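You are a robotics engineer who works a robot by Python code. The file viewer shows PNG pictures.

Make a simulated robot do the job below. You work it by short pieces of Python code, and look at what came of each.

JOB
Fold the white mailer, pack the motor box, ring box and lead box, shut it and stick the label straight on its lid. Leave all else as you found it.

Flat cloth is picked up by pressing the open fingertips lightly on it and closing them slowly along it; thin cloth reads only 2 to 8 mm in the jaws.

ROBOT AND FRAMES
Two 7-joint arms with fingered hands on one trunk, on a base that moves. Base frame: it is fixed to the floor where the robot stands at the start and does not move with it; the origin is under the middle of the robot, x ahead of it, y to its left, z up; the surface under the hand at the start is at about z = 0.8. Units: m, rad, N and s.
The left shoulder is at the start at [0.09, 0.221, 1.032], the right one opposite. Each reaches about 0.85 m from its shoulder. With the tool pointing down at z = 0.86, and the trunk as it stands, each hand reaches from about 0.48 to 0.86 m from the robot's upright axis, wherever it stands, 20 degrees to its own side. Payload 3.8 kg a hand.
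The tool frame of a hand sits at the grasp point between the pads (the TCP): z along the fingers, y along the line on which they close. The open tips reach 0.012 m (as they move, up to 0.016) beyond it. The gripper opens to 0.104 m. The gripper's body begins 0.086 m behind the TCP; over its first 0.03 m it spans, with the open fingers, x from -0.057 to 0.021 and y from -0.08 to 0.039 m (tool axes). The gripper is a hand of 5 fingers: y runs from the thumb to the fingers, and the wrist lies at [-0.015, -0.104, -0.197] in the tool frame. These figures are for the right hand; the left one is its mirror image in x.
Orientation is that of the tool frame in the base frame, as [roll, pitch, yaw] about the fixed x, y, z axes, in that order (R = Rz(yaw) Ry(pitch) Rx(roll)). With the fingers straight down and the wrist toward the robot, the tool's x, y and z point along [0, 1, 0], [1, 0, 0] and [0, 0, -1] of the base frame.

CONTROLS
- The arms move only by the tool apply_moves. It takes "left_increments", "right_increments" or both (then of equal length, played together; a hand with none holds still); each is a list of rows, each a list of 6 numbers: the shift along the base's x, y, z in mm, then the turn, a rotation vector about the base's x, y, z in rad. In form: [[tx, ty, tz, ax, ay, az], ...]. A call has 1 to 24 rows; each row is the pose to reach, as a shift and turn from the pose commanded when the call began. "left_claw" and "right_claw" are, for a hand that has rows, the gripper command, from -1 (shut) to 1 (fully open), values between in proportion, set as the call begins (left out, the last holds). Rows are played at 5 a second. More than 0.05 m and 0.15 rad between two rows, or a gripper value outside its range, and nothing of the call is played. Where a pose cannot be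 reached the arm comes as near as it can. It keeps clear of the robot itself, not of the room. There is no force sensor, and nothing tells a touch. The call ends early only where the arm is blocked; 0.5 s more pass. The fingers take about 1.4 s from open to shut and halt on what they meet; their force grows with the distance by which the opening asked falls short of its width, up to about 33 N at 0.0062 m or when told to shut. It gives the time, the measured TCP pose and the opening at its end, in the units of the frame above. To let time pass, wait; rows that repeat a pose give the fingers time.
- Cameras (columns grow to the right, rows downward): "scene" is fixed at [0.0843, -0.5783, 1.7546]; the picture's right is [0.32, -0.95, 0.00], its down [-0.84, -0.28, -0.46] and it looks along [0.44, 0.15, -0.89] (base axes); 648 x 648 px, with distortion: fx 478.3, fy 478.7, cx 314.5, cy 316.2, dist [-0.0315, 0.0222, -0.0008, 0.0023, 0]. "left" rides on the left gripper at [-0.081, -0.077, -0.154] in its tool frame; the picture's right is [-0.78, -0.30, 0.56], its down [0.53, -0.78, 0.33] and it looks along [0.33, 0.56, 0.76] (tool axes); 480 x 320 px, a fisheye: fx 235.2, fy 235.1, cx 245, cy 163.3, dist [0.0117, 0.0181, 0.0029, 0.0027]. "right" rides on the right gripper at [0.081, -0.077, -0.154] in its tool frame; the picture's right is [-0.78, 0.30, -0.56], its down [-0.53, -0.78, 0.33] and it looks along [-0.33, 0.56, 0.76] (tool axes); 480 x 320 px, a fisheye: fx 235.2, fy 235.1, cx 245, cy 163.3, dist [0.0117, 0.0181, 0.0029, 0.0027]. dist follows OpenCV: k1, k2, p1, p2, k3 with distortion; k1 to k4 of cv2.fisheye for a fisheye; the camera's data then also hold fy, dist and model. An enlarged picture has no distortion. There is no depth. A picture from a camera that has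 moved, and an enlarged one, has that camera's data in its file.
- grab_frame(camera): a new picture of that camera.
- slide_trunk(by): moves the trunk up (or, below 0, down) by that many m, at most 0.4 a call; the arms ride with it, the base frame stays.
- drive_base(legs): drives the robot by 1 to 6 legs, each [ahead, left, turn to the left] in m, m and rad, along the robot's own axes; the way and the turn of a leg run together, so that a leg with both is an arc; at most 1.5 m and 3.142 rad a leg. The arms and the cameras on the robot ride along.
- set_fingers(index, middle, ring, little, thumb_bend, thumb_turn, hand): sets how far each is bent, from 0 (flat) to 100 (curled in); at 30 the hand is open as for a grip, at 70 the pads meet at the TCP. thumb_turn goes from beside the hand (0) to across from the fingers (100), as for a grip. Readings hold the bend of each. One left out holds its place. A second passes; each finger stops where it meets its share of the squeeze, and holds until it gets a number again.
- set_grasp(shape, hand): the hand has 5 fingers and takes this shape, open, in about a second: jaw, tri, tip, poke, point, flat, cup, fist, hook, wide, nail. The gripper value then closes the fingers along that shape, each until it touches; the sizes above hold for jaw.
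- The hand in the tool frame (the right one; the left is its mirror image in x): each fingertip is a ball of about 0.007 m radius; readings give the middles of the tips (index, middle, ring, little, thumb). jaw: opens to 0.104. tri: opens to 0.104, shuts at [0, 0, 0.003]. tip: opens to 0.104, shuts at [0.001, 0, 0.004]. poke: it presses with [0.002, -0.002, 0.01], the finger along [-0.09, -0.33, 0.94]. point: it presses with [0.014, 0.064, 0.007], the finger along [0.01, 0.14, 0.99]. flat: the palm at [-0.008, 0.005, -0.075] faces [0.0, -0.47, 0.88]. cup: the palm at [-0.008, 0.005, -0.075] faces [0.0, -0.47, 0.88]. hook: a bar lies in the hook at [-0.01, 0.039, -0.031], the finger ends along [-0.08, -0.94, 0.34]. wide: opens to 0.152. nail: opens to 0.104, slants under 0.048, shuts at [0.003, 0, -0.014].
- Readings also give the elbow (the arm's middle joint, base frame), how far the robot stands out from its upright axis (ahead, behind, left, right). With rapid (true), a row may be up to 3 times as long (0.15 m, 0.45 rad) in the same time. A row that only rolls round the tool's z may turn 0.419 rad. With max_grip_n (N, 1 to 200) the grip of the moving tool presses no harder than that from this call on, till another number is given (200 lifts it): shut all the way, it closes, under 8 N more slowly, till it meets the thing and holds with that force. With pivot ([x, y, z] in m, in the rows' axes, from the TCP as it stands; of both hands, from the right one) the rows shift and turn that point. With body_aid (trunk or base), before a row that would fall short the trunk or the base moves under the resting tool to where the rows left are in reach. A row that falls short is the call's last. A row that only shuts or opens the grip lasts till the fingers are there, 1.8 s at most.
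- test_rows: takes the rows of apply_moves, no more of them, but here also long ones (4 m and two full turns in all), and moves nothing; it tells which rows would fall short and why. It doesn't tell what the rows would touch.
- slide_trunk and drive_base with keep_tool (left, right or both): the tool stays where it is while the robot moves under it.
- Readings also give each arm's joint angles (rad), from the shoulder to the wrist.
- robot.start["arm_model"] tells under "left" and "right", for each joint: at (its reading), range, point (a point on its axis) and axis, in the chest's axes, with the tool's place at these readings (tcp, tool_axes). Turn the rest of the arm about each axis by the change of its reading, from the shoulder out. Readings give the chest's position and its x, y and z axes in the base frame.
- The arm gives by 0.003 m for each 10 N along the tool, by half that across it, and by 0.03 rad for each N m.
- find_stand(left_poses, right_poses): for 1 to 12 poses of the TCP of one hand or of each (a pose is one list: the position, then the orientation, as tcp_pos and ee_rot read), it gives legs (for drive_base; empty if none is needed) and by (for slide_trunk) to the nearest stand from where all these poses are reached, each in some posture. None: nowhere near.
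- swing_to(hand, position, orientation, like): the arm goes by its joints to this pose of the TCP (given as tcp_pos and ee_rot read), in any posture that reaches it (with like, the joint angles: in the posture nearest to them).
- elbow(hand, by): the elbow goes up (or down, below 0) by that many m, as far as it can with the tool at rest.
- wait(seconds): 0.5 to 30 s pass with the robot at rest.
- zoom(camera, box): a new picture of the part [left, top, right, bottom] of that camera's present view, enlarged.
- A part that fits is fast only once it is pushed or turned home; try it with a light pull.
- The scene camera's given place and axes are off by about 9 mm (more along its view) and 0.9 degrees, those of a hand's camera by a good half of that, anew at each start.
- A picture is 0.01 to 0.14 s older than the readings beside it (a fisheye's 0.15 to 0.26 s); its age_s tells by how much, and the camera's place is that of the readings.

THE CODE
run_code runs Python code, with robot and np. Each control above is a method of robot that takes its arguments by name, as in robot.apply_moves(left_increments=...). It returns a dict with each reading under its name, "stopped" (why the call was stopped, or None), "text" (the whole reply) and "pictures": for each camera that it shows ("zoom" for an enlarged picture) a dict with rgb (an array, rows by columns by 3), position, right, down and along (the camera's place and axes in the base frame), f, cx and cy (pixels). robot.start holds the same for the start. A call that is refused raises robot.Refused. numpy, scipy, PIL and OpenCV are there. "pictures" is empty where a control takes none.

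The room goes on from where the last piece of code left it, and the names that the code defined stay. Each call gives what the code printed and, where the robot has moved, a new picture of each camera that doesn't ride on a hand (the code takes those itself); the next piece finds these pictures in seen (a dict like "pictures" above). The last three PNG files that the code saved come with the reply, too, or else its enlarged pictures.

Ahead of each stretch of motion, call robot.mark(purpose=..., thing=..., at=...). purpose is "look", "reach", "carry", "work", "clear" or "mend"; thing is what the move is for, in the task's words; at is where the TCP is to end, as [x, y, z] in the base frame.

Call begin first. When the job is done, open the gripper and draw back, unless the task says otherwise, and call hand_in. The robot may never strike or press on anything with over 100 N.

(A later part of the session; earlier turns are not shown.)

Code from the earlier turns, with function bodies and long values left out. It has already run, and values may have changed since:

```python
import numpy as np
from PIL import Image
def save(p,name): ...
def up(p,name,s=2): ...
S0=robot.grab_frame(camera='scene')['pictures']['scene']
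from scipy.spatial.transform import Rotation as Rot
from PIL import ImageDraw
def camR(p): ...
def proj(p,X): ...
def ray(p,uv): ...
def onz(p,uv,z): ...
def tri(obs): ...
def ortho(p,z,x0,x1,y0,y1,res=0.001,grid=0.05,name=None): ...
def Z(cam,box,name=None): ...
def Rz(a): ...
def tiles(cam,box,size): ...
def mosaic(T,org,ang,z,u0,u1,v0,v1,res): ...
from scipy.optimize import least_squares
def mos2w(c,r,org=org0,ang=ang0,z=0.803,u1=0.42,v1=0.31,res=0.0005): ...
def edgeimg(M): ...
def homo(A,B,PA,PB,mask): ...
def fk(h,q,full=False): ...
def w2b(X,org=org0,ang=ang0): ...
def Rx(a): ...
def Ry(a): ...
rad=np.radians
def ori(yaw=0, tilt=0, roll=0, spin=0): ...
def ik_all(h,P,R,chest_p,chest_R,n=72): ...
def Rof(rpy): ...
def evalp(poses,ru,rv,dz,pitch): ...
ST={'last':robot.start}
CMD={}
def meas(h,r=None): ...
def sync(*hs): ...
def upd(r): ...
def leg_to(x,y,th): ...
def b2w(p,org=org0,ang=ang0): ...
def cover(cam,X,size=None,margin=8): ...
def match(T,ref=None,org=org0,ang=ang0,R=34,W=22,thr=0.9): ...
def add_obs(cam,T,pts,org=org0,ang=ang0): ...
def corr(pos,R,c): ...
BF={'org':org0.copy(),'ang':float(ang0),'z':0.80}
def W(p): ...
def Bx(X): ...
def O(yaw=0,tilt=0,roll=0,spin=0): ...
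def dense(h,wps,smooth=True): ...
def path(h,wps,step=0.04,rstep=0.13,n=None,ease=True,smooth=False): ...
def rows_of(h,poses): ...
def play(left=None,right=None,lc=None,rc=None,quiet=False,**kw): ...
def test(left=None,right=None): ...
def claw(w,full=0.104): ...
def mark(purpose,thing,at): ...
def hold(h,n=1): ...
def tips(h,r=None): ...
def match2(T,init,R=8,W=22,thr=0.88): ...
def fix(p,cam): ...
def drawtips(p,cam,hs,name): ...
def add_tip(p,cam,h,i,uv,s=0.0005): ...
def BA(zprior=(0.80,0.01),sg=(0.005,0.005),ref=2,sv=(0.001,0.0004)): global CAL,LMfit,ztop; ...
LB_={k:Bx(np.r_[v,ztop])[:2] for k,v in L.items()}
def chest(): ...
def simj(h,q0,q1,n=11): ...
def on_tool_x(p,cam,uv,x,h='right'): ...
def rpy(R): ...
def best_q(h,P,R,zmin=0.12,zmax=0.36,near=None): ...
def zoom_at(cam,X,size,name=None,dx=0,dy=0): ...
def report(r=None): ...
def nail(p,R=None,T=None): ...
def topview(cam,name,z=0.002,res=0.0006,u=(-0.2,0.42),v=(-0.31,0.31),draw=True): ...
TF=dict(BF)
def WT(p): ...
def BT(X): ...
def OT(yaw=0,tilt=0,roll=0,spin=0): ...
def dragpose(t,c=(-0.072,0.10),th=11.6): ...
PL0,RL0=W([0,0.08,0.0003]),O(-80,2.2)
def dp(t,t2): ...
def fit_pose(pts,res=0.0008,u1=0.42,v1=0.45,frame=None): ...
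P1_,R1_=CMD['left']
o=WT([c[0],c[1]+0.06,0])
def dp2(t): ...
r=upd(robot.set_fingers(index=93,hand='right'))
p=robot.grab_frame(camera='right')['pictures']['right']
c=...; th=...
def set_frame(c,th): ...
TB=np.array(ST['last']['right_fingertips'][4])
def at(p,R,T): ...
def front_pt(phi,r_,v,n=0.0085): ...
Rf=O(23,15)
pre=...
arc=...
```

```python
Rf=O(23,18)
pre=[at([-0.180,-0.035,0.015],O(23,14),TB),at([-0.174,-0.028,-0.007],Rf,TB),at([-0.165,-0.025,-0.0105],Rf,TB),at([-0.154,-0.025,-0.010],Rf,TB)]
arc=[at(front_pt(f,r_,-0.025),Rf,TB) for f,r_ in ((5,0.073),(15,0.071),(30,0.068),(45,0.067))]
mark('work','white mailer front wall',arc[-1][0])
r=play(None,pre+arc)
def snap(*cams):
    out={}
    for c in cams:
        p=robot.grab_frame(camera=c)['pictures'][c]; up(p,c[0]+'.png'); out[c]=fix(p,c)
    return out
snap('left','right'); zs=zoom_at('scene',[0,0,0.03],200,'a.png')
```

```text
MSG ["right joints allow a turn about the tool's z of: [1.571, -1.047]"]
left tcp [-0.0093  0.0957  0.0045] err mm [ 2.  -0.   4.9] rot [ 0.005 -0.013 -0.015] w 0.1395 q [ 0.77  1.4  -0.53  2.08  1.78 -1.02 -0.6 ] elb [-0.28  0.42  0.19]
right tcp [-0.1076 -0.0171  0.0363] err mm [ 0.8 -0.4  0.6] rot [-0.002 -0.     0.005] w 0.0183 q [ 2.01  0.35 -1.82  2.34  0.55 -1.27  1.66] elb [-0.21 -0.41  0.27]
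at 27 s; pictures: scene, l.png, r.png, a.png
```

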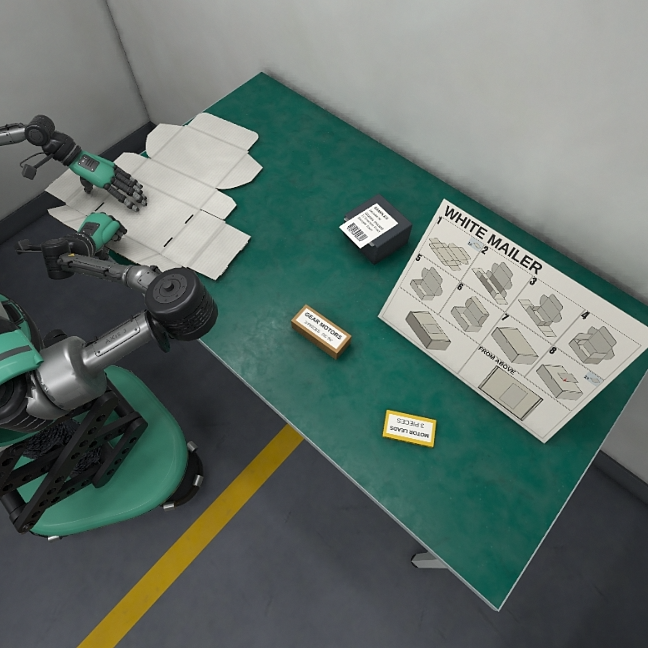

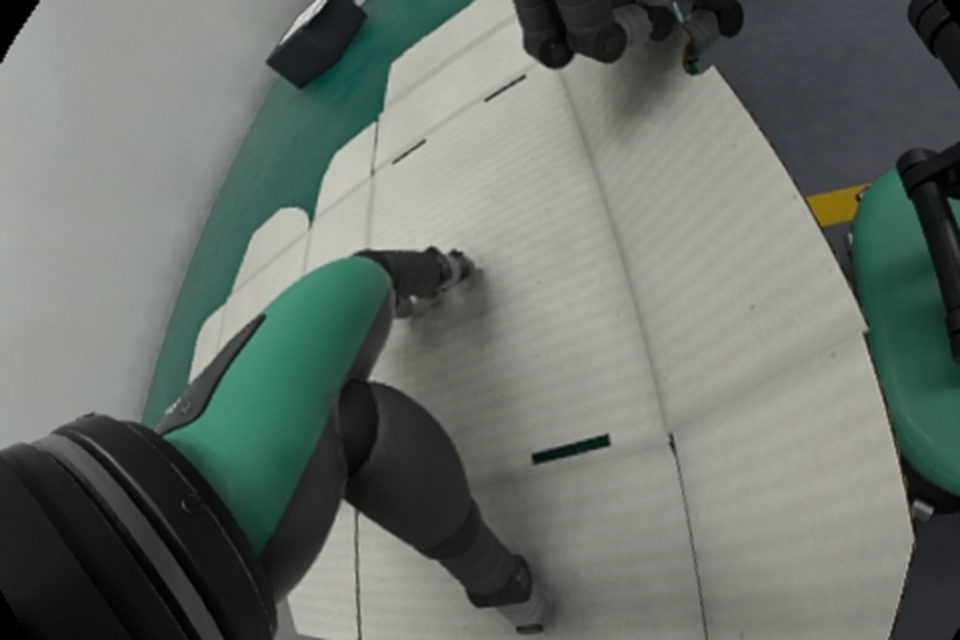

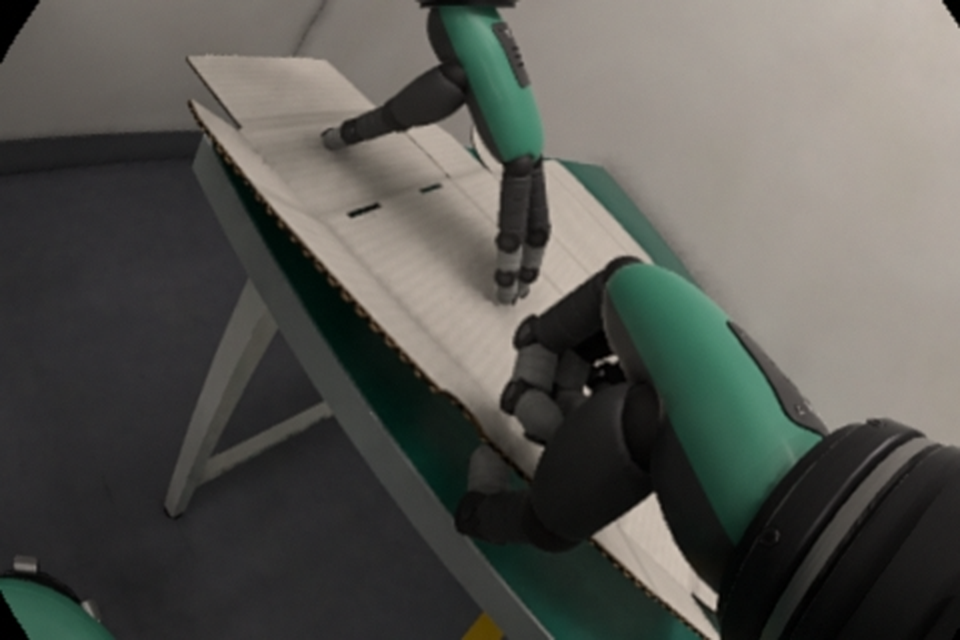

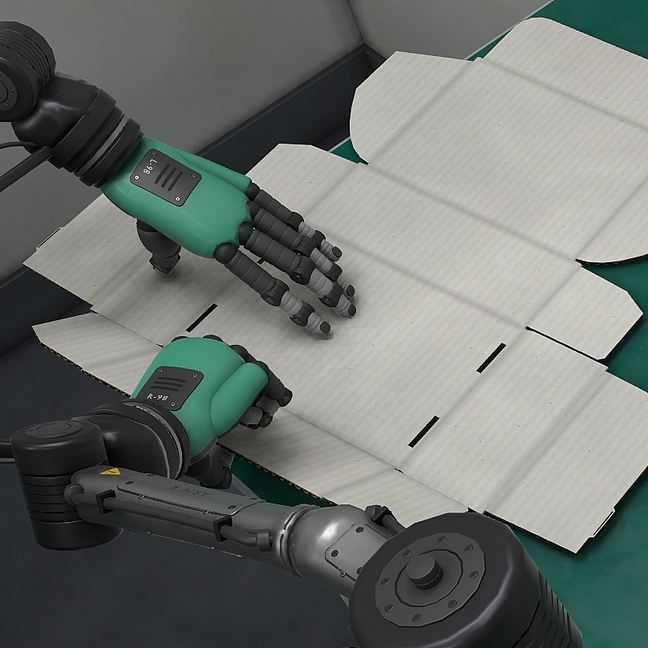

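```python
zl=zoom_at('left',[0,-0.115,0.005],90,'b.png'); M=topview('scene','a.png',res=0.0007,v=(-0.33,0.33),u=(-0.2,0.42)); print(tips('left'),tips('right')[4])
```

```text
[[ 0.0039  0.0188  0.0139]
 [ 0.0295  0.0196  0.0093]
 [ 0.0414  0.0278  0.0166]
 [ 0.0551  0.044   0.0346]
 [-0.0186  0.1722  0.0098]] [-0.134  -0.0265  0.042 ]
at 27 s; pictures: b.png, a.png
```

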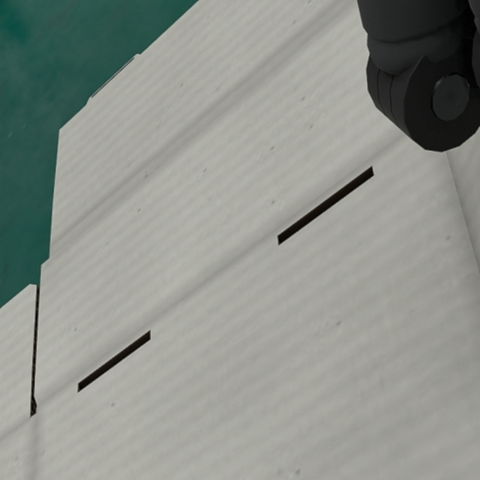

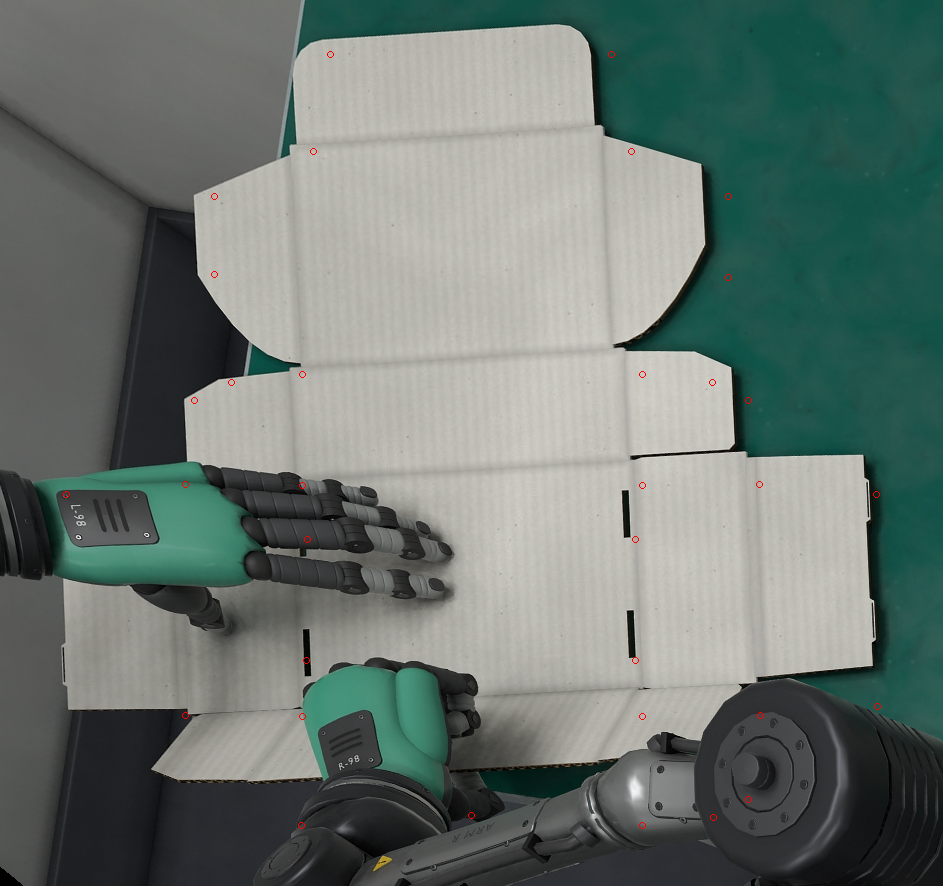

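```python
SC=fix(S0,'scene')
def tv(c,r_,res=0.0007,u1=0.42,v1=0.33,z=0.002):
    return (SC,proj(SC,W([u1-r_*res,v1-c*res,z])))
for k,a,b in (('RB',(626,514),(114.5,361)),('RF',(631,634),(326,205.5)),('P1',(863,455),(59,130)),('P3',(746,452),(41,264))):
    X,e=tri([tv(*a),(zl,b)]); print(k,Bx(X),LB_[k],e)
```

```text
RB [ 0.0558 -0.1133  0.0078] [ 0.0422 -0.1151] [array([-0.1,  0.6]), array([-4.1,  0.7])]
RF [-0.0281 -0.1167  0.008 ] [-0.042 -0.115] [array([-0.3,  0.6]), array([-5.6,  1.3])]
P1 [ 0.0942 -0.2804  0.0115] [ 0.0739 -0.2837] [array([-0.2,  0.8]), array([-4.4,  0.6])]
P3 [ 0.0982 -0.1977  0.0092] [ 0.0807 -0.2017] [array([-0.1,  0.5]), array([-3.2,  0.4])]
at 27 s; pictures: none, as the robot has not moved
```

```python
set_frame((0.009,0.0),rad(2.4))
P1_,R1_=CMD['left']
Rl=Rot.from_rotvec(R1_[:,0]*rad(0.8)).as_matrix()@R1_
print((Rl@[0,0.08,0]-R1_@[0,0.08,0])[2])
Rf=O(21,18)
arc=[at(front_pt(f,r_,-0.024),Rf,TB) for f,r_ in ((44,0.069),(52,0.067),(64,0.066),(77,0.066),(90,0.066),(101,0.066),(111,0.066))]
mark('work','white mailer front wall',arc[-1][0])
r=play([(P1_+[0,0,-0.003],Rl)],arc)
print(tips('left'),tips('right')[4])
snap('left'); M=topview('scene','a.png',res=0.0007,v=(-0.33,0.33),u=(-0.2,0.42))
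```

```text
frame in T [-0.0538  0.1085  0.0007] 14.11251994604376
-0.0011164504747893426
MSG ["left joints allow a turn about the tool's z of: [2.793, -2.269]", "right joints allow a turn about the tool's z of: [1.92, -0.698]"]
left tcp [-0.0133  0.0966  0.0032] err mm [2.9 0.1 6.6] rot [-0.    -0.016  0.001] w 0.1401 q [ 0.78  1.39 -0.53  2.08  1.75 -1.03 -0.57] elb [-0.27  0.43  0.19]
right tcp [-0.0414 -0.016   0.06  ] err mm [-2.4  0.6  1. ] rot [-0.     0.001 -0.001] w 0.0174 q [ 2.05  0.36 -1.78  2.11  0.67 -1.08  1.49] elb [-0.24 -0.4   0.28]
[[-0.0021  0.0194  0.0119]
 [ 0.0232  0.0188  0.0089]
 [ 0.0356  0.0273  0.0146]
 [ 0.0498  0.043   0.0327]
 [-0.0206  0.1733  0.0092]] [-0.068  -0.0216  0.0663]
at 29 s; pictures: scene, l.png, a.png
```

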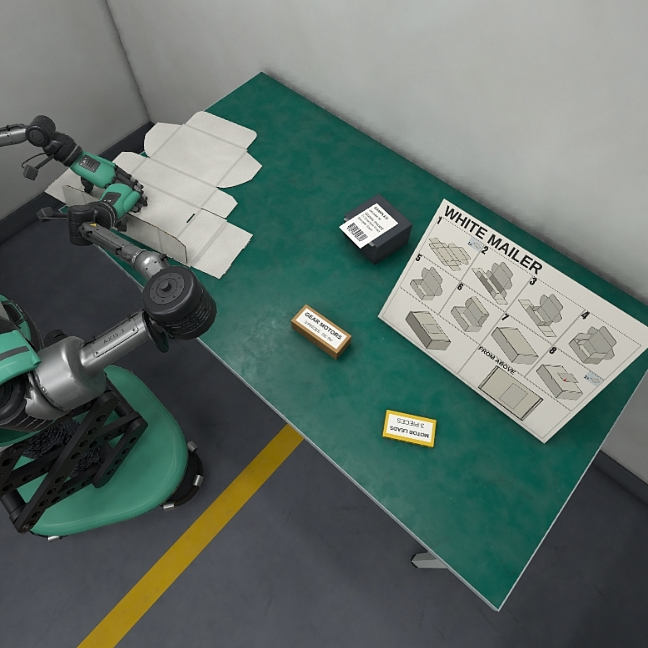

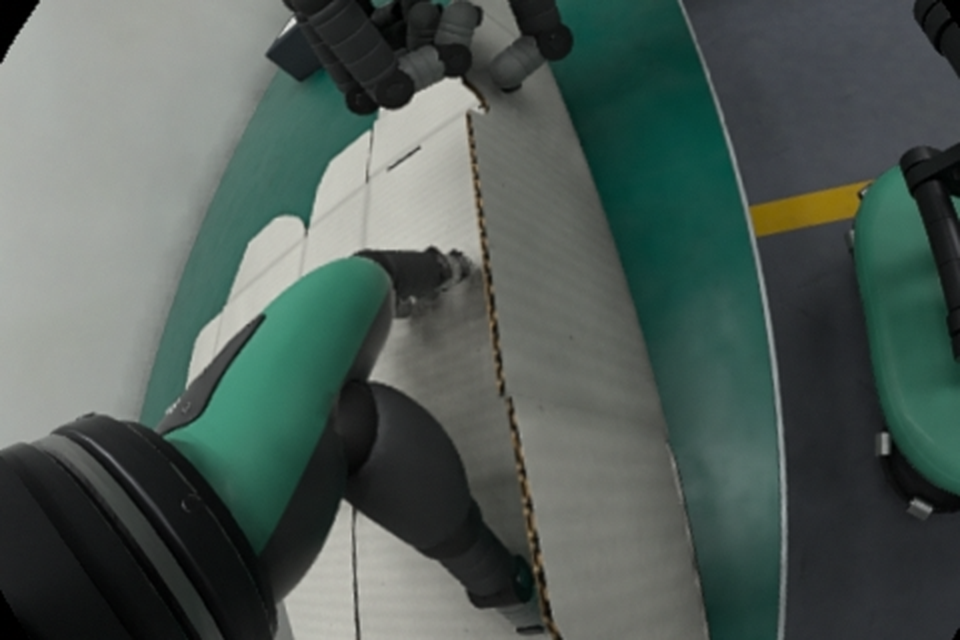

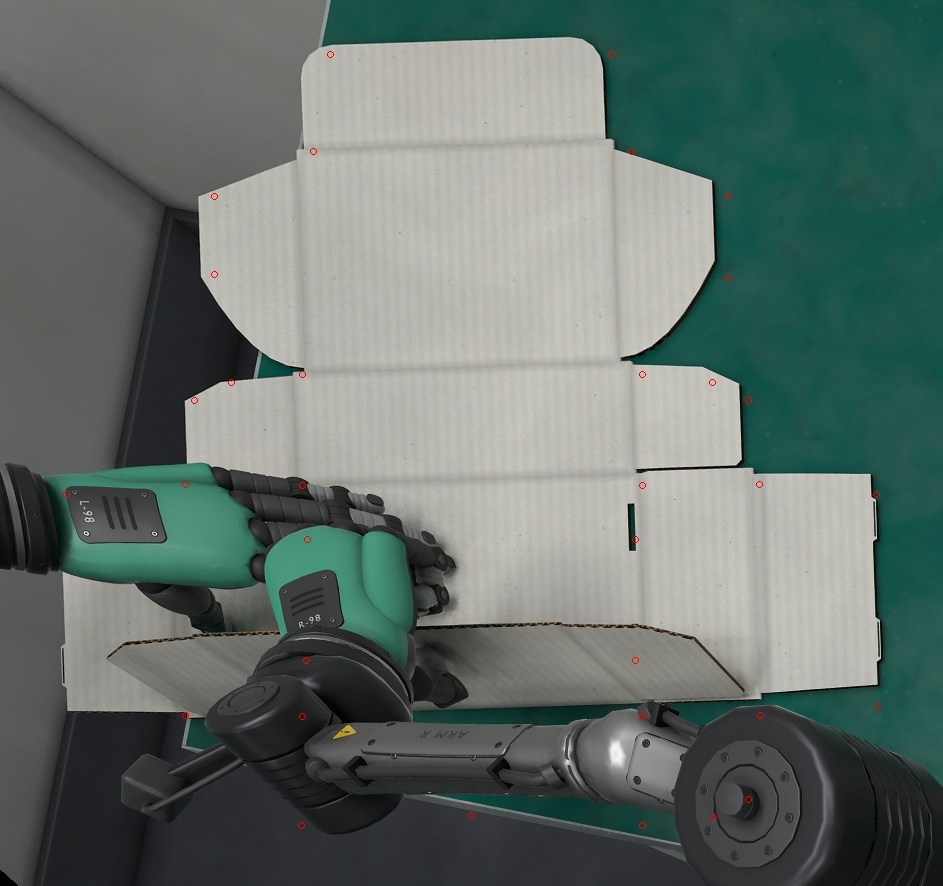

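```python
ZM=0.001
PAN={}
def addp(name,parent,pt,ax,poly): PAN[name]=(parent,np.array([pt[0],pt[1],ZM]),np.array([ax[0],ax[1],0.]),np.array([[a,b,ZM] for a,b in poly]))
addp('base',None,(0,0),(1,0),[(-.080,-.1205),(.080,-.1205),(.080,.1205),(-.080,.1205)])
addp('F','base',(-.080,0),(0,1),[(-.080,-.119),(-.1578,-.119),(-.1578,-.011),(-.147,0),(-.1578,.011),(-.1578,.119),(-.080,.119)])
addp('B','base',(.080,0),(0,-1),[(.080,-.119),(.1578,-.119),(.1578,.119),(.080,.119)])
addp('lid','B',(.1578,0),(0,-1),[(.1578,-.111),(.314,-.111),(.314,.111),(.1578,.111)])
addp('tuck','lid',(.313,0),(0,-1),[(.313,-.106),(.366,-.106),(.381,-.099),(.386,-.085),(.386,.085),(.381,.099),(.366,.106),(.313,.106)])
for s,n in ((1,'L'),(-1,'R')):
    ear=[(.083,.119),(.083,.190),(.087,.194),(.1397,.194),(.1524,.169),(.156,.119)]
    addp('F'+n,'F',(0,s*.1185),(s,0),[(-a,s*b) for a,b in ear])
    addp('B'+n,'B',(0,s*.1185),(s,0),[(a,s*b) for a,b in ear])
    addp('D'+n,'lid',(0,s*.1105),(s,0),[(a,s*b) for a,b in [(.161,.111),(.163,.122),(.172,.139),(.190,.157),(.2265,.1797),(.2825,.1797),(.307,.111)]])
    addp('O'+n,'base',(0,s*.1210),(s,0),[(-.081,s*.1210),(-.081,s*.201),(.081,s*.201),(.081,s*.1210)])
    addp('S'+n,'O'+n,(0,s*.2005),(s,0),[(-.077,s*.2005),(-.077,s*.207),(.077,s*.207),(.077,s*.2005)])
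    addp('I'+n,'S'+n,(0,s*.207),(s,0),[(a,s*b) for a,b in [(-.077,.207),(-.074,.284),(-.057,.284),(-.055,.287),(-.029,.287),(-.027,.284),(.027,.284),(.029,.287),(.055,.287),(.057,.284),(.074,.284),(.077,.207)]])
ANG={k:0.0 for k in PAN}
def panT(name,A):
    par,p,ax,_=PAN[name]
    if par is None:
        R=Rz(rad(A.get('th',0)))@Ry(rad(A.get('ry',0)))@Rx(rad(A.get('rx',0))); return R,np.array([A.get('du',0),A.get('dv',0),A.get('dz',0)])*0.001
    R0_,t0=panT(par,A); R=Rot.from_rotvec(ax*rad(A[name])).as_matrix(); return R0_@R,t0+R0_@(p-R@p)
def panP(name,uv,A=None,n=0.0):
    R,t=panT(name,A or ANG); return R@np.array([uv[0],uv[1],ZM+n])+t
def overlay(p,name,A=None,s=1,only=None):
    A=A or ANG; I=Image.fromarray(p['rgb']); I=I.resize((I.width*s,I.height*s),Image.LANCZOS); d=ImageDraw.Draw(I)
    for k,(par,_,_,poly) in PAN.items():
        if only and k not in only: continue
        R,t=panT(k,A); X=poly@R.T+t; X=np.vstack([X,X[:1]]); X=np.vstack([np.linspace(X[i],X[i+1],6) for i in range(len(X)-1)])
        Xw=W(X); ok=((Xw-p['position'])@p['along'])>0.02; uv=(proj(p,Xw)+0.5)*s-0.5
        for i in range(len(uv)-1):
            if ok[i] and ok[i+1]: d.line([tuple(uv[i]),tuple(uv[i+1])],fill=(255,0,0) if k[0] in 'FBbl' else (0,120,255))
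    I.save(name)
def fitA(obs,free,apply=True):
    # obs: (picture, (col,row), panel, (u,v) in the flat)
    A=dict(ANG)
    def f(x):
        A.update(zip(free,x)); res=[]
        for p,uv,pan,q in obs:
            X=W(panP(pan,q,A)); d=ray(p,[uv])[0]; y=X-p['position']; res+=list((y-d*(y@d))*1000)
        return np.array(res)
    s=least_squares(f,[ANG.get(k,0) for k in free]); f(s.x)
    print({k:round(float(A[k]),1) for k in free},'res mm',np.linalg.norm(s.fun.reshape(-1,3),axis=1).round(1))
    if apply:
        for k in free:
            if k in PAN: ANG[k]=float(A[k])
        if any(k in free for k in ('du','dv','th')): set_frame((A.get('du',0)*0.001,A.get('dv',0)*0.001),rad(A.get('th',0)))
    return A
def tvo(c,r_,pan,q,**k): p,uv=tv(c,r_,**k); return (p,uv,pan,q)
ANG['F']=105
ob=[tvo(198,197,'DL',LB_['P6']),tvo(711,181,'DR',LB_['P5']),tvo(613,140,'lid',LB_['P7']),tvo(870,474,'IR',LB_['P1']),tvo(877,685,'IR',LB_['P2']),tvo(631.5,527,'base',LB_['RB']),tvo(67,711,'IL',(-.074,.284)),
 tvo(636,625,'FR',(-.1524,-.169)),tvo(695,639,'FR',(-.1397,-.194)),tvo(121,644,'FL',(-.1524,.169)),tvo(108,658,'FL',(-.1397,.194))]
fitA(ob,['du','dv','th','F'])
print(tips('left'),tips('right')[4])
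```

```text
{'du': 5.8, 'dv': 3.0, 'th': 1.9, 'F': 104.6} res mm [0.4 0.2 0.5 0.4 0.1 0.6 0.3 3.  1.1 0.5 1.9]
frame in T [-0.0489  0.1128  0.0007] 15.99178722770303
[[-0.0073  0.0167  0.0119]
 [ 0.018   0.0152  0.0089]
 [ 0.0306  0.0233  0.0146]
 [ 0.0453  0.0386  0.0327]
 [-0.0208  0.1711  0.0092]] [-0.0746 -0.0222  0.0663]
at 29 s; pictures: none, as the robot has not moved
```

```python
Rf=O(19,18)
arc=[at(front_pt(f,r_,-0.024),Rf,TB) for f,r_ in ((90,0.066),(75,0.066),(64,0.066))]
mark('work','white mailer front wall',arc[-1][0])
r=play(None,arc)
snap('left'); M=topview('scene','a.png',res=0.0007,v=(-0.33,0.33),u=(-0.2,0.42))
```

```text
MSG ["right joints allow a turn about the tool's z of: [1.745, -0.873]"]
left tcp [-0.0159  0.0942  0.0032] err mm [3.  0.1 6.6] rot [-0.001 -0.016  0.001] w 0.1401 q [ 0.78  1.39 -0.54  2.08  1.75 -1.02 -0.57] elb [-0.26  0.44  0.19]
right tcp [-0.09   -0.0163  0.0506] err mm [1.1 1.1 0.7] rot [-0.     0.001  0.001] w 0.0166 q [ 2.04  0.38 -1.8   2.26  0.6  -1.18  1.57] elb [-0.26 -0.4   0.28]
at 30 s; pictures: scene, l.png, a.png
```

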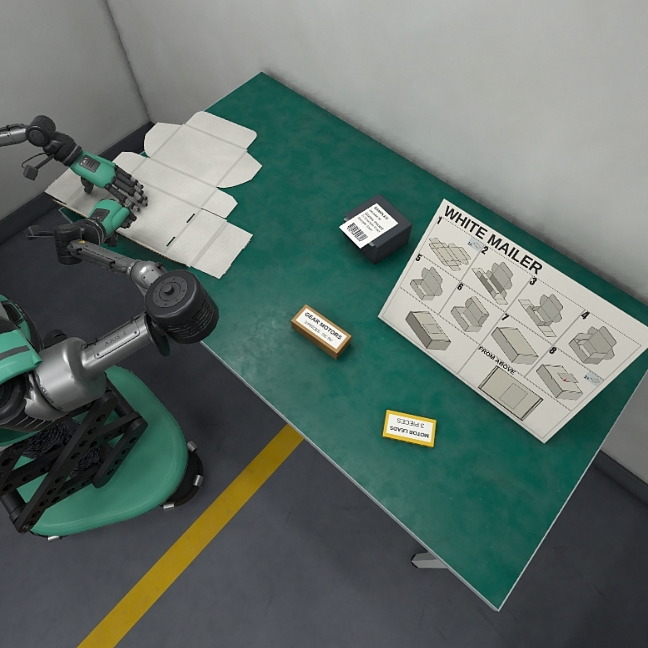

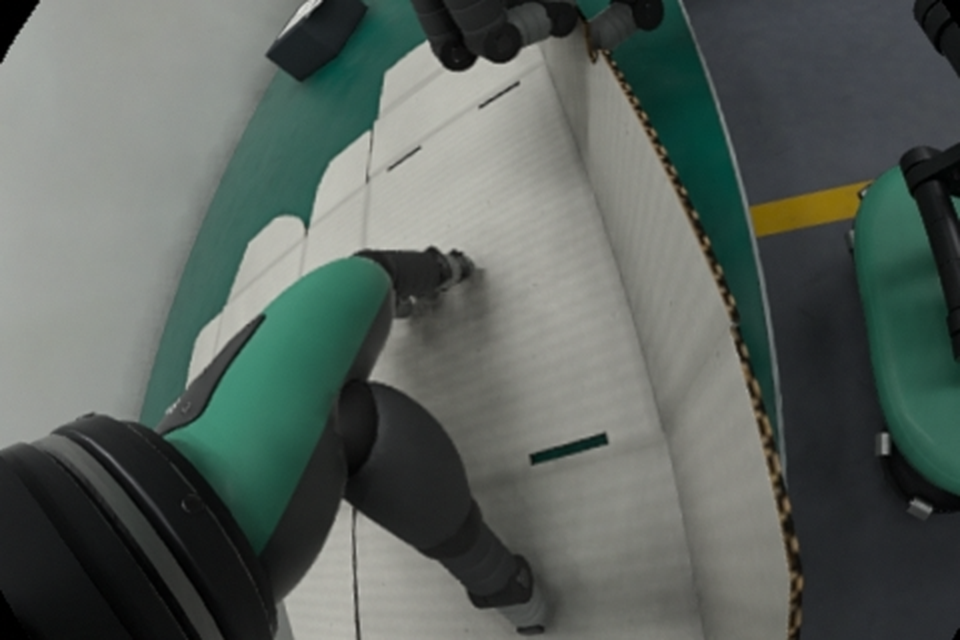

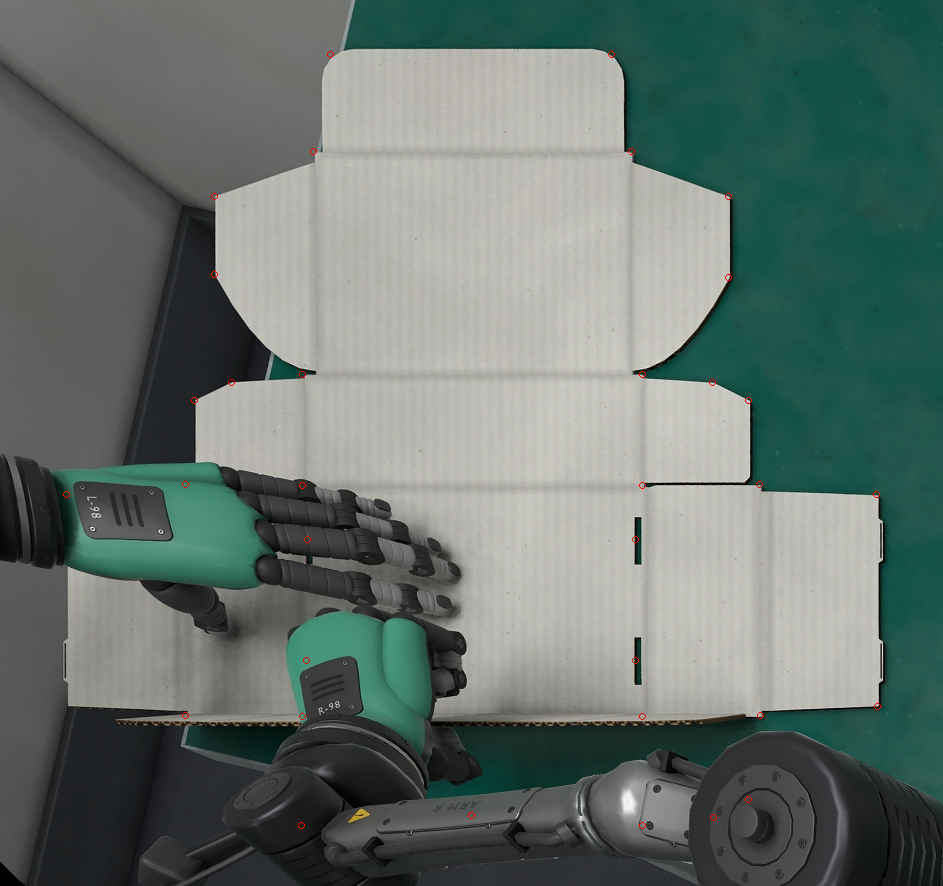

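```python
zl=zoom_at('left',tips('right')[4],60,'a.png'); zr=zoom_at('right',tips('right')[4],80,'b.png')
ANG['F']=64
p=snap('left')['left']; overlay(p,'l.png',s=2)
```

```text
at 30 s; pictures: a.png, b.png, l.png
```

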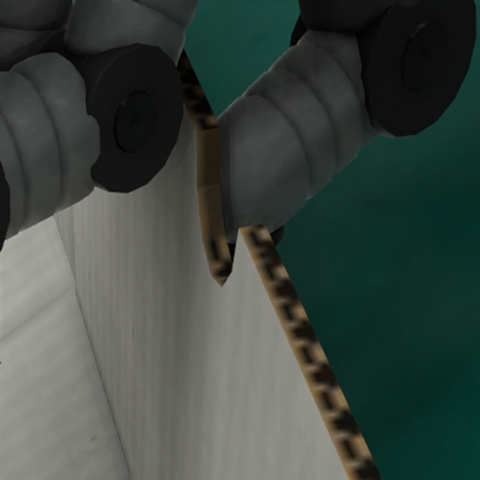

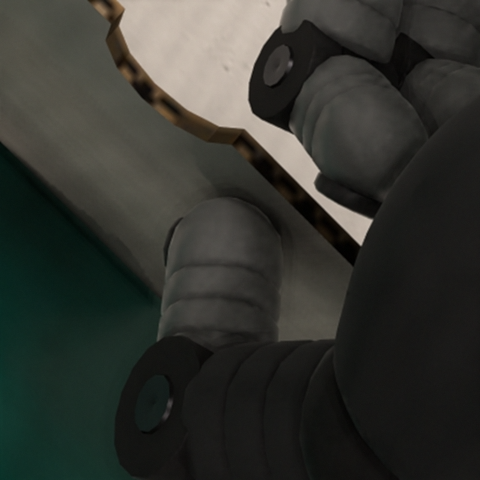

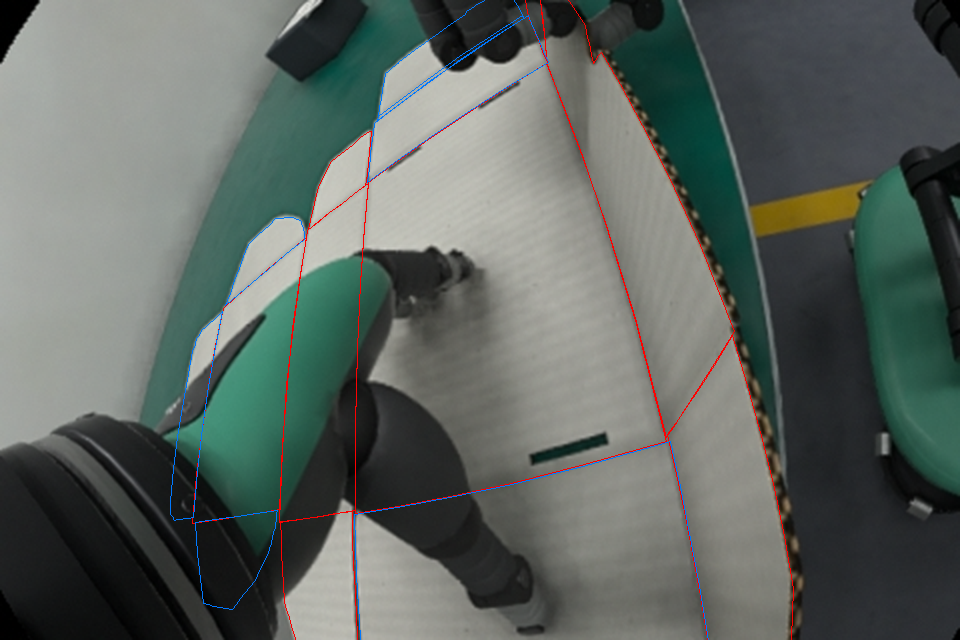

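```python
arc=[at(front_pt(f,r_,-0.024),Rf,TB) for f,r_ in ((50,0.067),(36,0.068))]
r=play(None,arc)
zl=zoom_at('left',tips('right')[4],70,'a.png'); zr=zoom_at('right',tips('right')[4],90,'b.png')
ANG['F']=36
p=snap('left')['left']; overlay(p,'l.png',s=2)
```

```text
MSG ["right joints allow a turn about the tool's z of: [1.571, -2.443]"]
left tcp [-0.0159  0.0942  0.0032] err mm [3.  0.1 6.6] rot [-0.001 -0.016  0.001] w 0.1401 q [ 0.78  1.39 -0.53  2.08  1.75 -1.02 -0.57] elb [-0.26  0.44  0.19]
right tcp [-0.1132 -0.0186  0.0272] err mm [ 1.3 -1.1 -0.2] rot [-0.     0.001  0.001] w 0.0165 q [ 2.    0.38 -1.85  2.32  0.51 -1.23  1.65] elb [-0.26 -0.4   0.27]
at 31 s; pictures: scene, a.png, b.png, l.png
```

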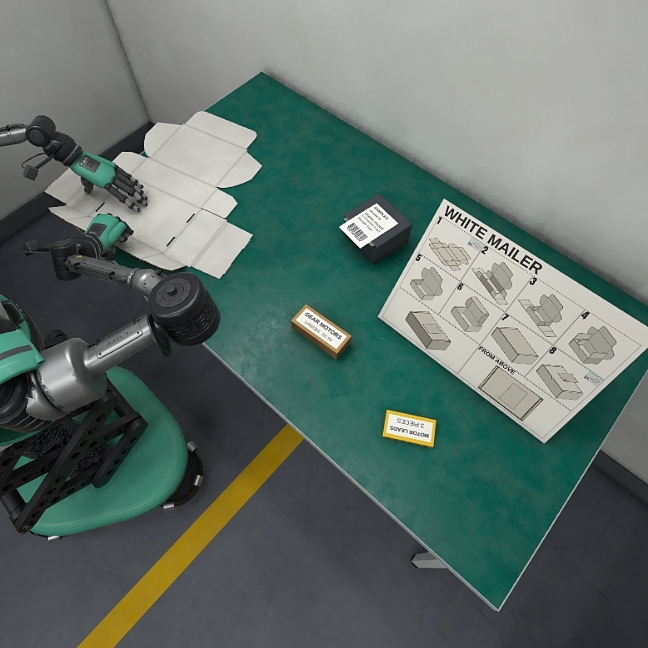

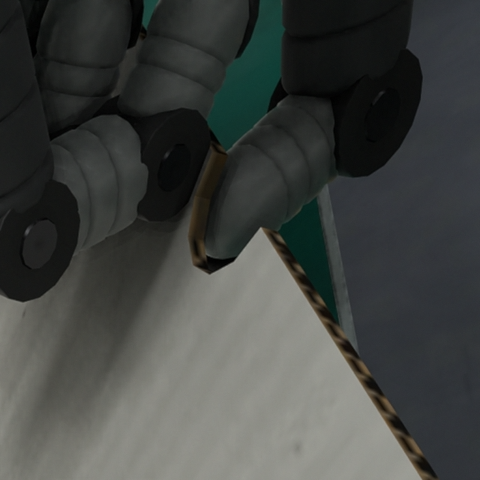

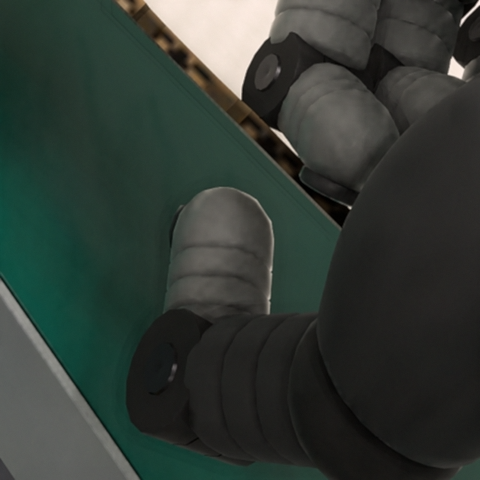

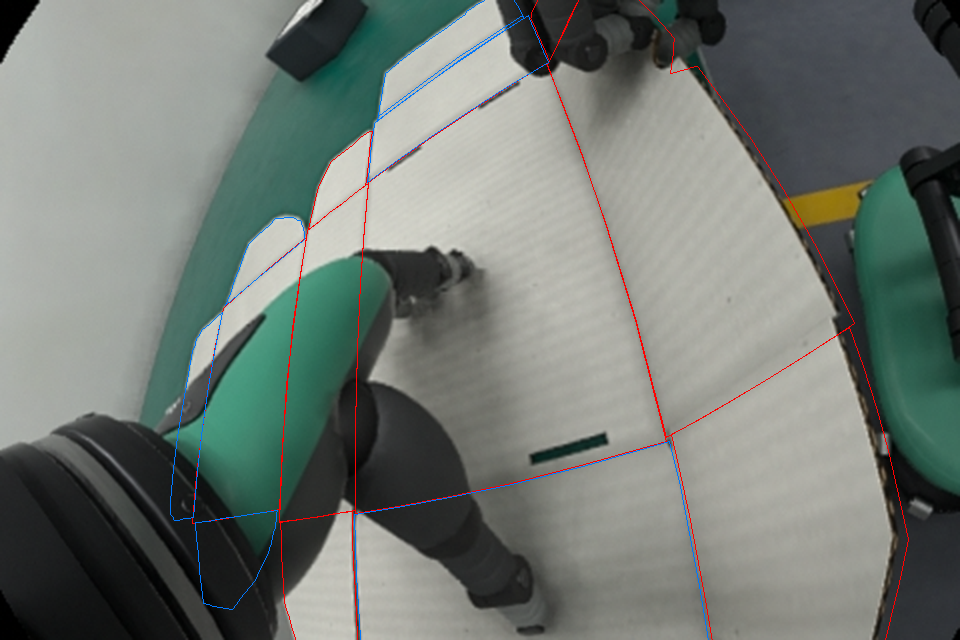

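```python
mark('reach','white mailer front wall',W([-0.16,-0.03,0.10]))
pr=[at([-0.152,-0.028,0.045],O(20,20),TB),at([-0.17,-0.04,0.06],O(26,18),TB),at([-0.185,-0.055,0.08],O(33,14),TB),at([-0.195,-0.07,0.095],O(40,10),TB)]
test(None,pr)
r=play(None,pr)
zl=zoom_at('left',[-0.13,0.12,0.06],90,'a.png')
ANG['F']=55
p=snap('left')['left']; overlay(p,'l.png',s=2)
```

```text
right every row is in reach
right fingertips at the last pose, as now bent (base frame): [[0.511, 0.066, 0.925], [0.526, 0.06, 0.929], [0.529, 0.044, 0.937], [0.533, 0.033, 0.943], [0.509, 0.063, 0.894]]
MSG ["right joints allow a turn about the tool's z of: [1.92, -3.84]"]
left tcp [-0.0159  0.0942  0.0032] err mm [3.  0.1 6.6] rot [-0.001 -0.014  0.   ] w 0.1401 q [ 0.78  1.39 -0.53  2.08  1.75 -1.02 -0.57] elb [-0.26  0.44  0.19]
right tcp [-0.1753 -0.0545  0.0828] err mm [-0.8  1.  -1.9] rot [ 0.004 -0.006  0.005] w 0.0165 q [ 2.25  0.71 -1.79  2.49  1.05 -0.84  1.1 ] elb [-0.34 -0.47  0.32]
at 32 s; pictures: scene, a.png, l.png
```

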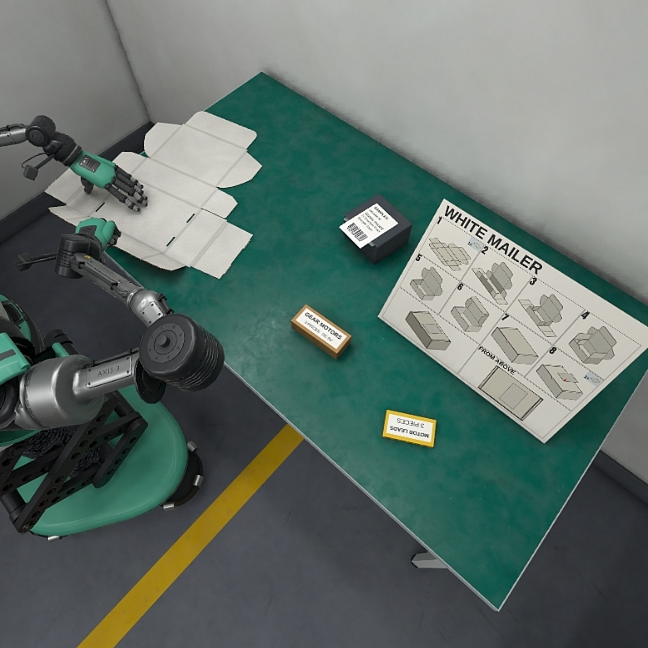

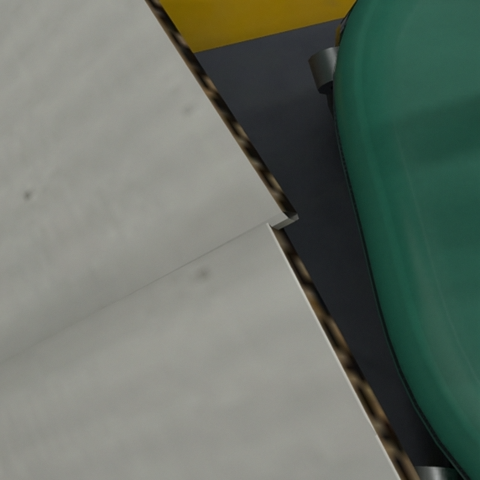

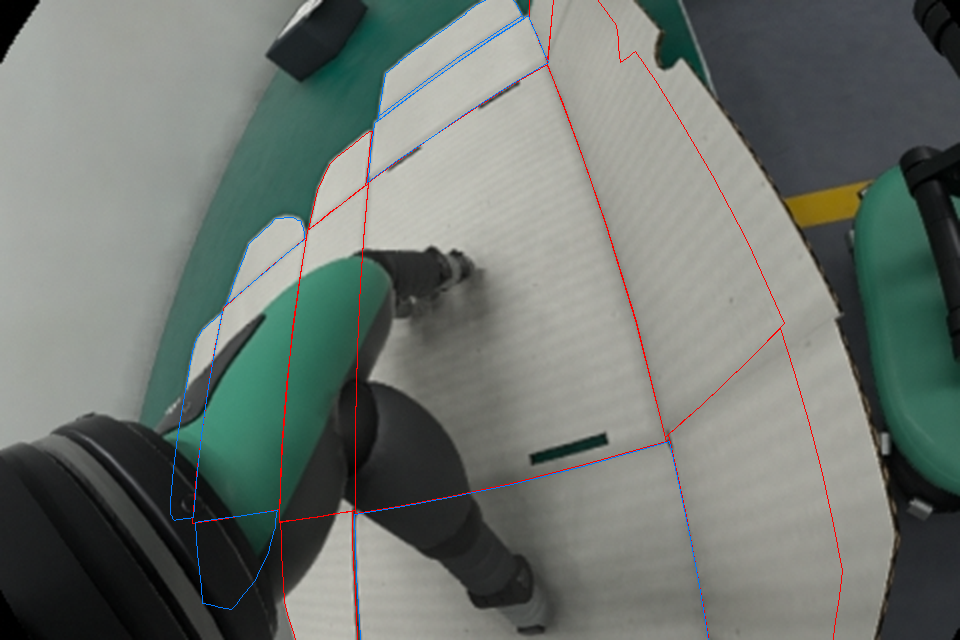

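```python
fitA([(zl,(292,216),'F',(-.1578,.119))],['F'])
r=upd(robot.set_fingers(index=19,middle=15,ring=15,little=15,thumb_bend=0,hand='right')); print(r['right_bend'],r['right_fingertips'])
RM=np.array(r['right_fingertips'][1])
Rl=O(-88,1.2)
pl=[(W([-0.014,0.09,0.018]),O(-84,1.2)),(W([0.012,0.05,0.024]),O(-86,1.2)),(W([0.036,0.014,0.018]),Rl),(W([0.04,0.005,0.006]),Rl),(W([0.04,0.005,-0.002]),Rl)]
pr=path('right',[at([-0.160,-0.025,0.085],O(28,-8),RM),at([-0.162,-0.022,0.04],O(22,-10),RM)],n=5)
arc=[at(front_pt(f,0.063,-0.022,0.0095),O(20,t),RM) for f,t in ((45,-10),(60,-9),(75,-7),(90,-4),(105,-1),(120,2),(135,4),(148,5),(159,5),(167,5))]
test(pl,pr+arc)
print(Bx(pr[-1][0]+pr[-1][1]@np.array(r['right_fingertips'][4])),Bx(arc[-1][0]+arc[-1][1]@np.array(r['right_fingertips'][4])))
```

```text
{'F': 40.8} res mm [1.7]
[71.0, 70.0, 74.0, 76.0, 2.0, 100.0] [[0.0059, 0.0185, -0.0085], [-0.0105, 0.0215, -0.0123], [-0.0269, 0.0111, -0.0201], [-0.0384, 0.0086, -0.0319], [-0.0155, -0.0719, -0.0072]]
left every row is in reach
left fingertips at the last pose, as now bent (base frame): [[0.733, 0.016, 0.805], [0.756, 0.006, 0.802], [0.771, 0.008, 0.807], [0.791, 0.017, 0.825], [0.777, 0.165, 0.803]]
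right every row is in reach
right fingertips at the last pose, as now bent (base frame): [[0.684, 0.093, 0.819], [0.689, 0.077, 0.823], [0.682, 0.059, 0.83], [0.68, 0.048, 0.842], [0.599, 0.057, 0.81]]
[-0.2462 -0.0614  0.0512] [-0.1061 -0.0584  0.0112]
at 34 s; pictures: scene
```

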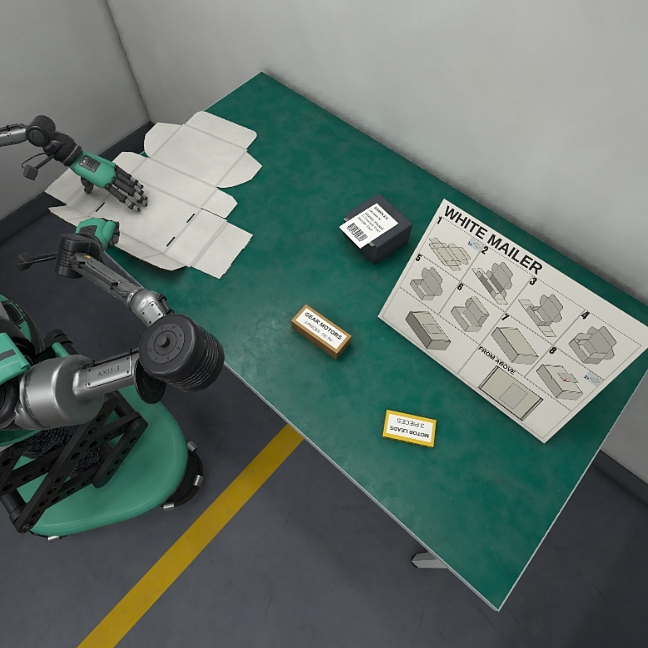

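```python
g=robot.grab_frame(camera='right'); print(g['text']); up(g['pictures']['right'],'r.png')
```

```text
taken
at 34 s; pictures: r.png
```

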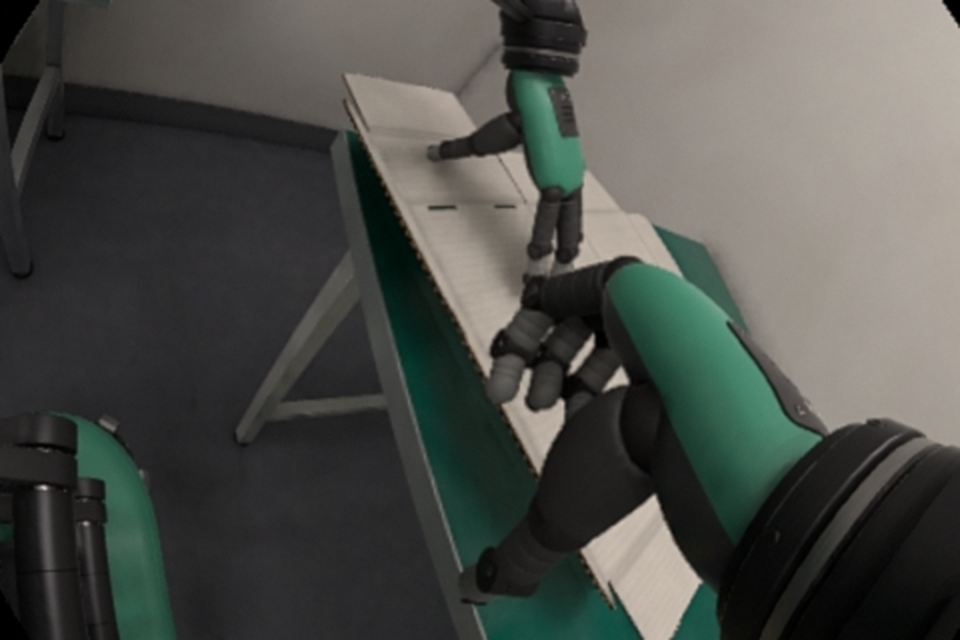

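```python
mark('reach','white mailer floor',pl[-1][0])
r=play(pl,None); print(r['right_bend'],r['right_fingertips']); print(tips('left'))
```

```text
MSG ["left joints allow a turn about the tool's z of: [2.443, -3.316]"]
left tcp [0.0409 0.0055 0.0043] err mm [0.9 0.5 6.3] rot [ 0.003 -0.011  0.001] w 0.1392 q [ 1.12  0.88 -0.71  1.74  1.56 -1.33 -0.66] elb [-0.18  0.34  0.11]
right tcp [-0.1773 -0.0546  0.0822] err mm [-2.9  0.9 -2.5] rot [ 0.002 -0.005  0.006] w 0.1204 q [ 2.25  0.71 -1.79  2.49  1.06 -0.84  1.1 ] elb [-0.34 -0.47  0.32]
[34.0, 24.0, 33.0, 45.0, 0.0, 100.0] [[0.0063, 0.0571, -0.0006], [-0.011, 0.0702, -0.0017], [-0.0289, 0.0573, -0.0065], [-0.0424, 0.0451, -0.0199], [-0.0169, -0.0763, -0.0094]]
[[ 0.0353 -0.0724  0.0122]
 [ 0.0551 -0.0799  0.0098]
 [ 0.0738 -0.0728  0.0148]
 [ 0.0911 -0.0607  0.033 ]
 [ 0.0487  0.0812  0.0102]]
at 35 s; pictures: scene
```

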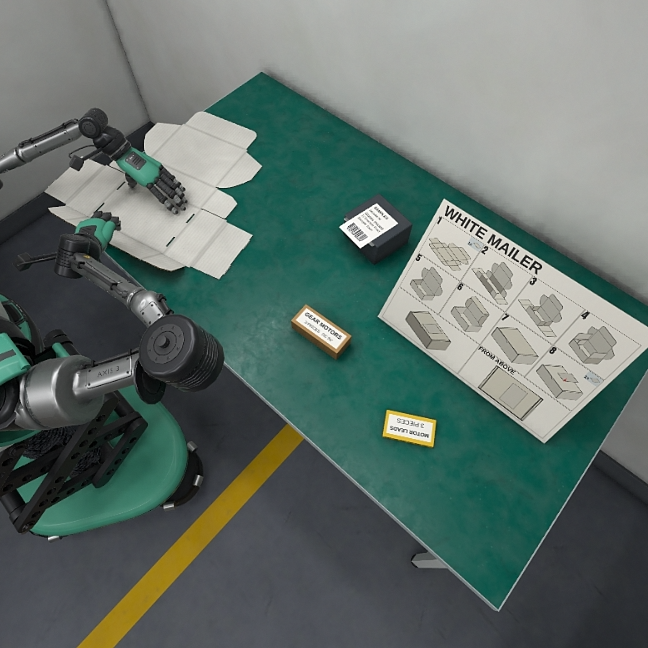

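```python
RM=np.array([-0.0112,0.0839,-0.0021])
pr=[at([-0.135,-0.015,0.092],O(35,3),RM),at([-0.155,-0.02,0.085],O(30,-3),RM),at([-0.163,-0.022,0.065],O(25,-8),RM),at([-0.162,-0.022,0.04],O(22,-11),RM)]
arc=[at(front_pt(f,0.063,-0.022,0.0095),O(20,t),RM) for f,t in ((45,-10),(60,-9),(75,-7),(90,-4),(105,-1),(120,2),(135,4),(148,5),(159,5),(167,5))]
test(None,pr+arc)
```

```text
right every row is in reach
right fingertips at the last pose, as now bent (base frame): [[0.661, 0.09, 0.819], [0.676, 0.075, 0.821], [0.665, 0.056, 0.825], [0.655, 0.039, 0.838], [0.532, 0.046, 0.816]]
at 35 s; pictures: scene
```

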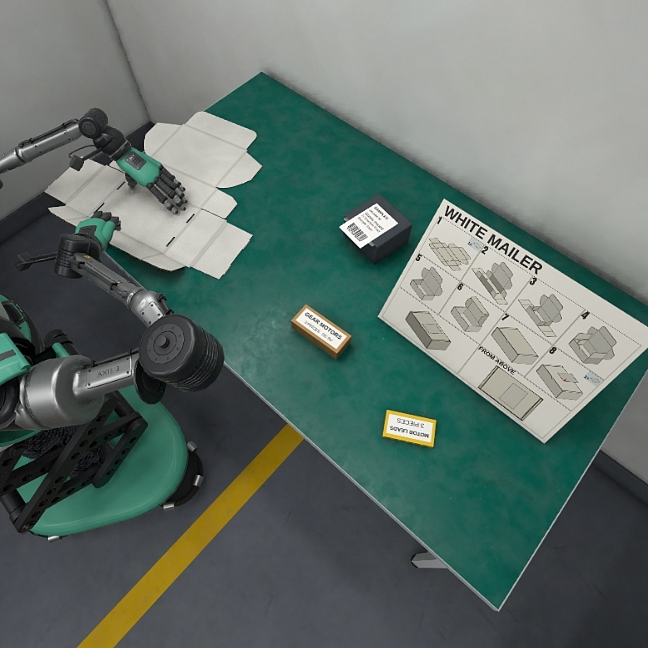

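```python
mark('work','white mailer front wall',arc[-1][0])
r=play(None,pr,quiet=True); print(r['right_bend'],r['right_fingertips'])
RM=np.array(r['right_fingertips'][1])
if RM[1]>0.078:
    arc=[at(front_pt(f,0.063,-0.022,0.0095),O(20,t),RM) for f,t in ((45,-10),(60,-9),(75,-7),(90,-4),(105,-2),(120,0),(135,1),(148,2),(158,2),(165,2))]
    r=play(None,arc); print(tips('right'))
    ANG['F']=165
    p=snap('left')['left']; overlay(p,'l.png',s=2); zs=zoom_at('scene',[0,0,0.03],220); overlay(zs,'a.png')
```

```text
MSG ['right hand out of reach, approached as far as the arm can: row 1 (row 1: joint 4 at its end (1 is at the shoulder); short by 0.011 m and 0.035 rad)', "right joints allow a turn about the tool's z of: [0.0, -4.014]"]
[20.0, 15.0, 15.0, 19.0, 0.0, 100.0] [[0.0077, 0.0743, -0.0045], [-0.0114, 0.0848, -0.0025], [-0.0304, 0.0805, -0.0091], [-0.0469, 0.064, -0.0232], [-0.0168, -0.0748, -0.0088]]
MSG ["right joints allow a turn about the tool's z of: [2.094, -0.349]"]
left tcp [0.0399 0.0032 0.0043] err mm [-0.1 -1.8  6.3] rot [-0.    -0.013  0.005] w 0.1387 q [ 1.12  0.89 -0.71  1.74  1.56 -1.32 -0.66] elb [-0.17  0.34  0.12]
right tcp [-0.0607 -0.0501  0.0534] err mm [44.3 -9.9 32.3] rot [ 0.078 -0.267  0.257] w 0.1369 q [ 2.1   0.56 -1.86  2.19  0.72 -0.76  1.19] elb [-0.3  -0.45  0.29]
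[[-0.0086 -0.0034  0.0797]
 [ 0.0109 -0.0131  0.082 ]
 [ 0.015  -0.031   0.0874]
 [ 0.009  -0.0559  0.0992]
 [-0.1091 -0.1112  0.0411]]
at 39 s; pictures: scene, l.png, a.png
```

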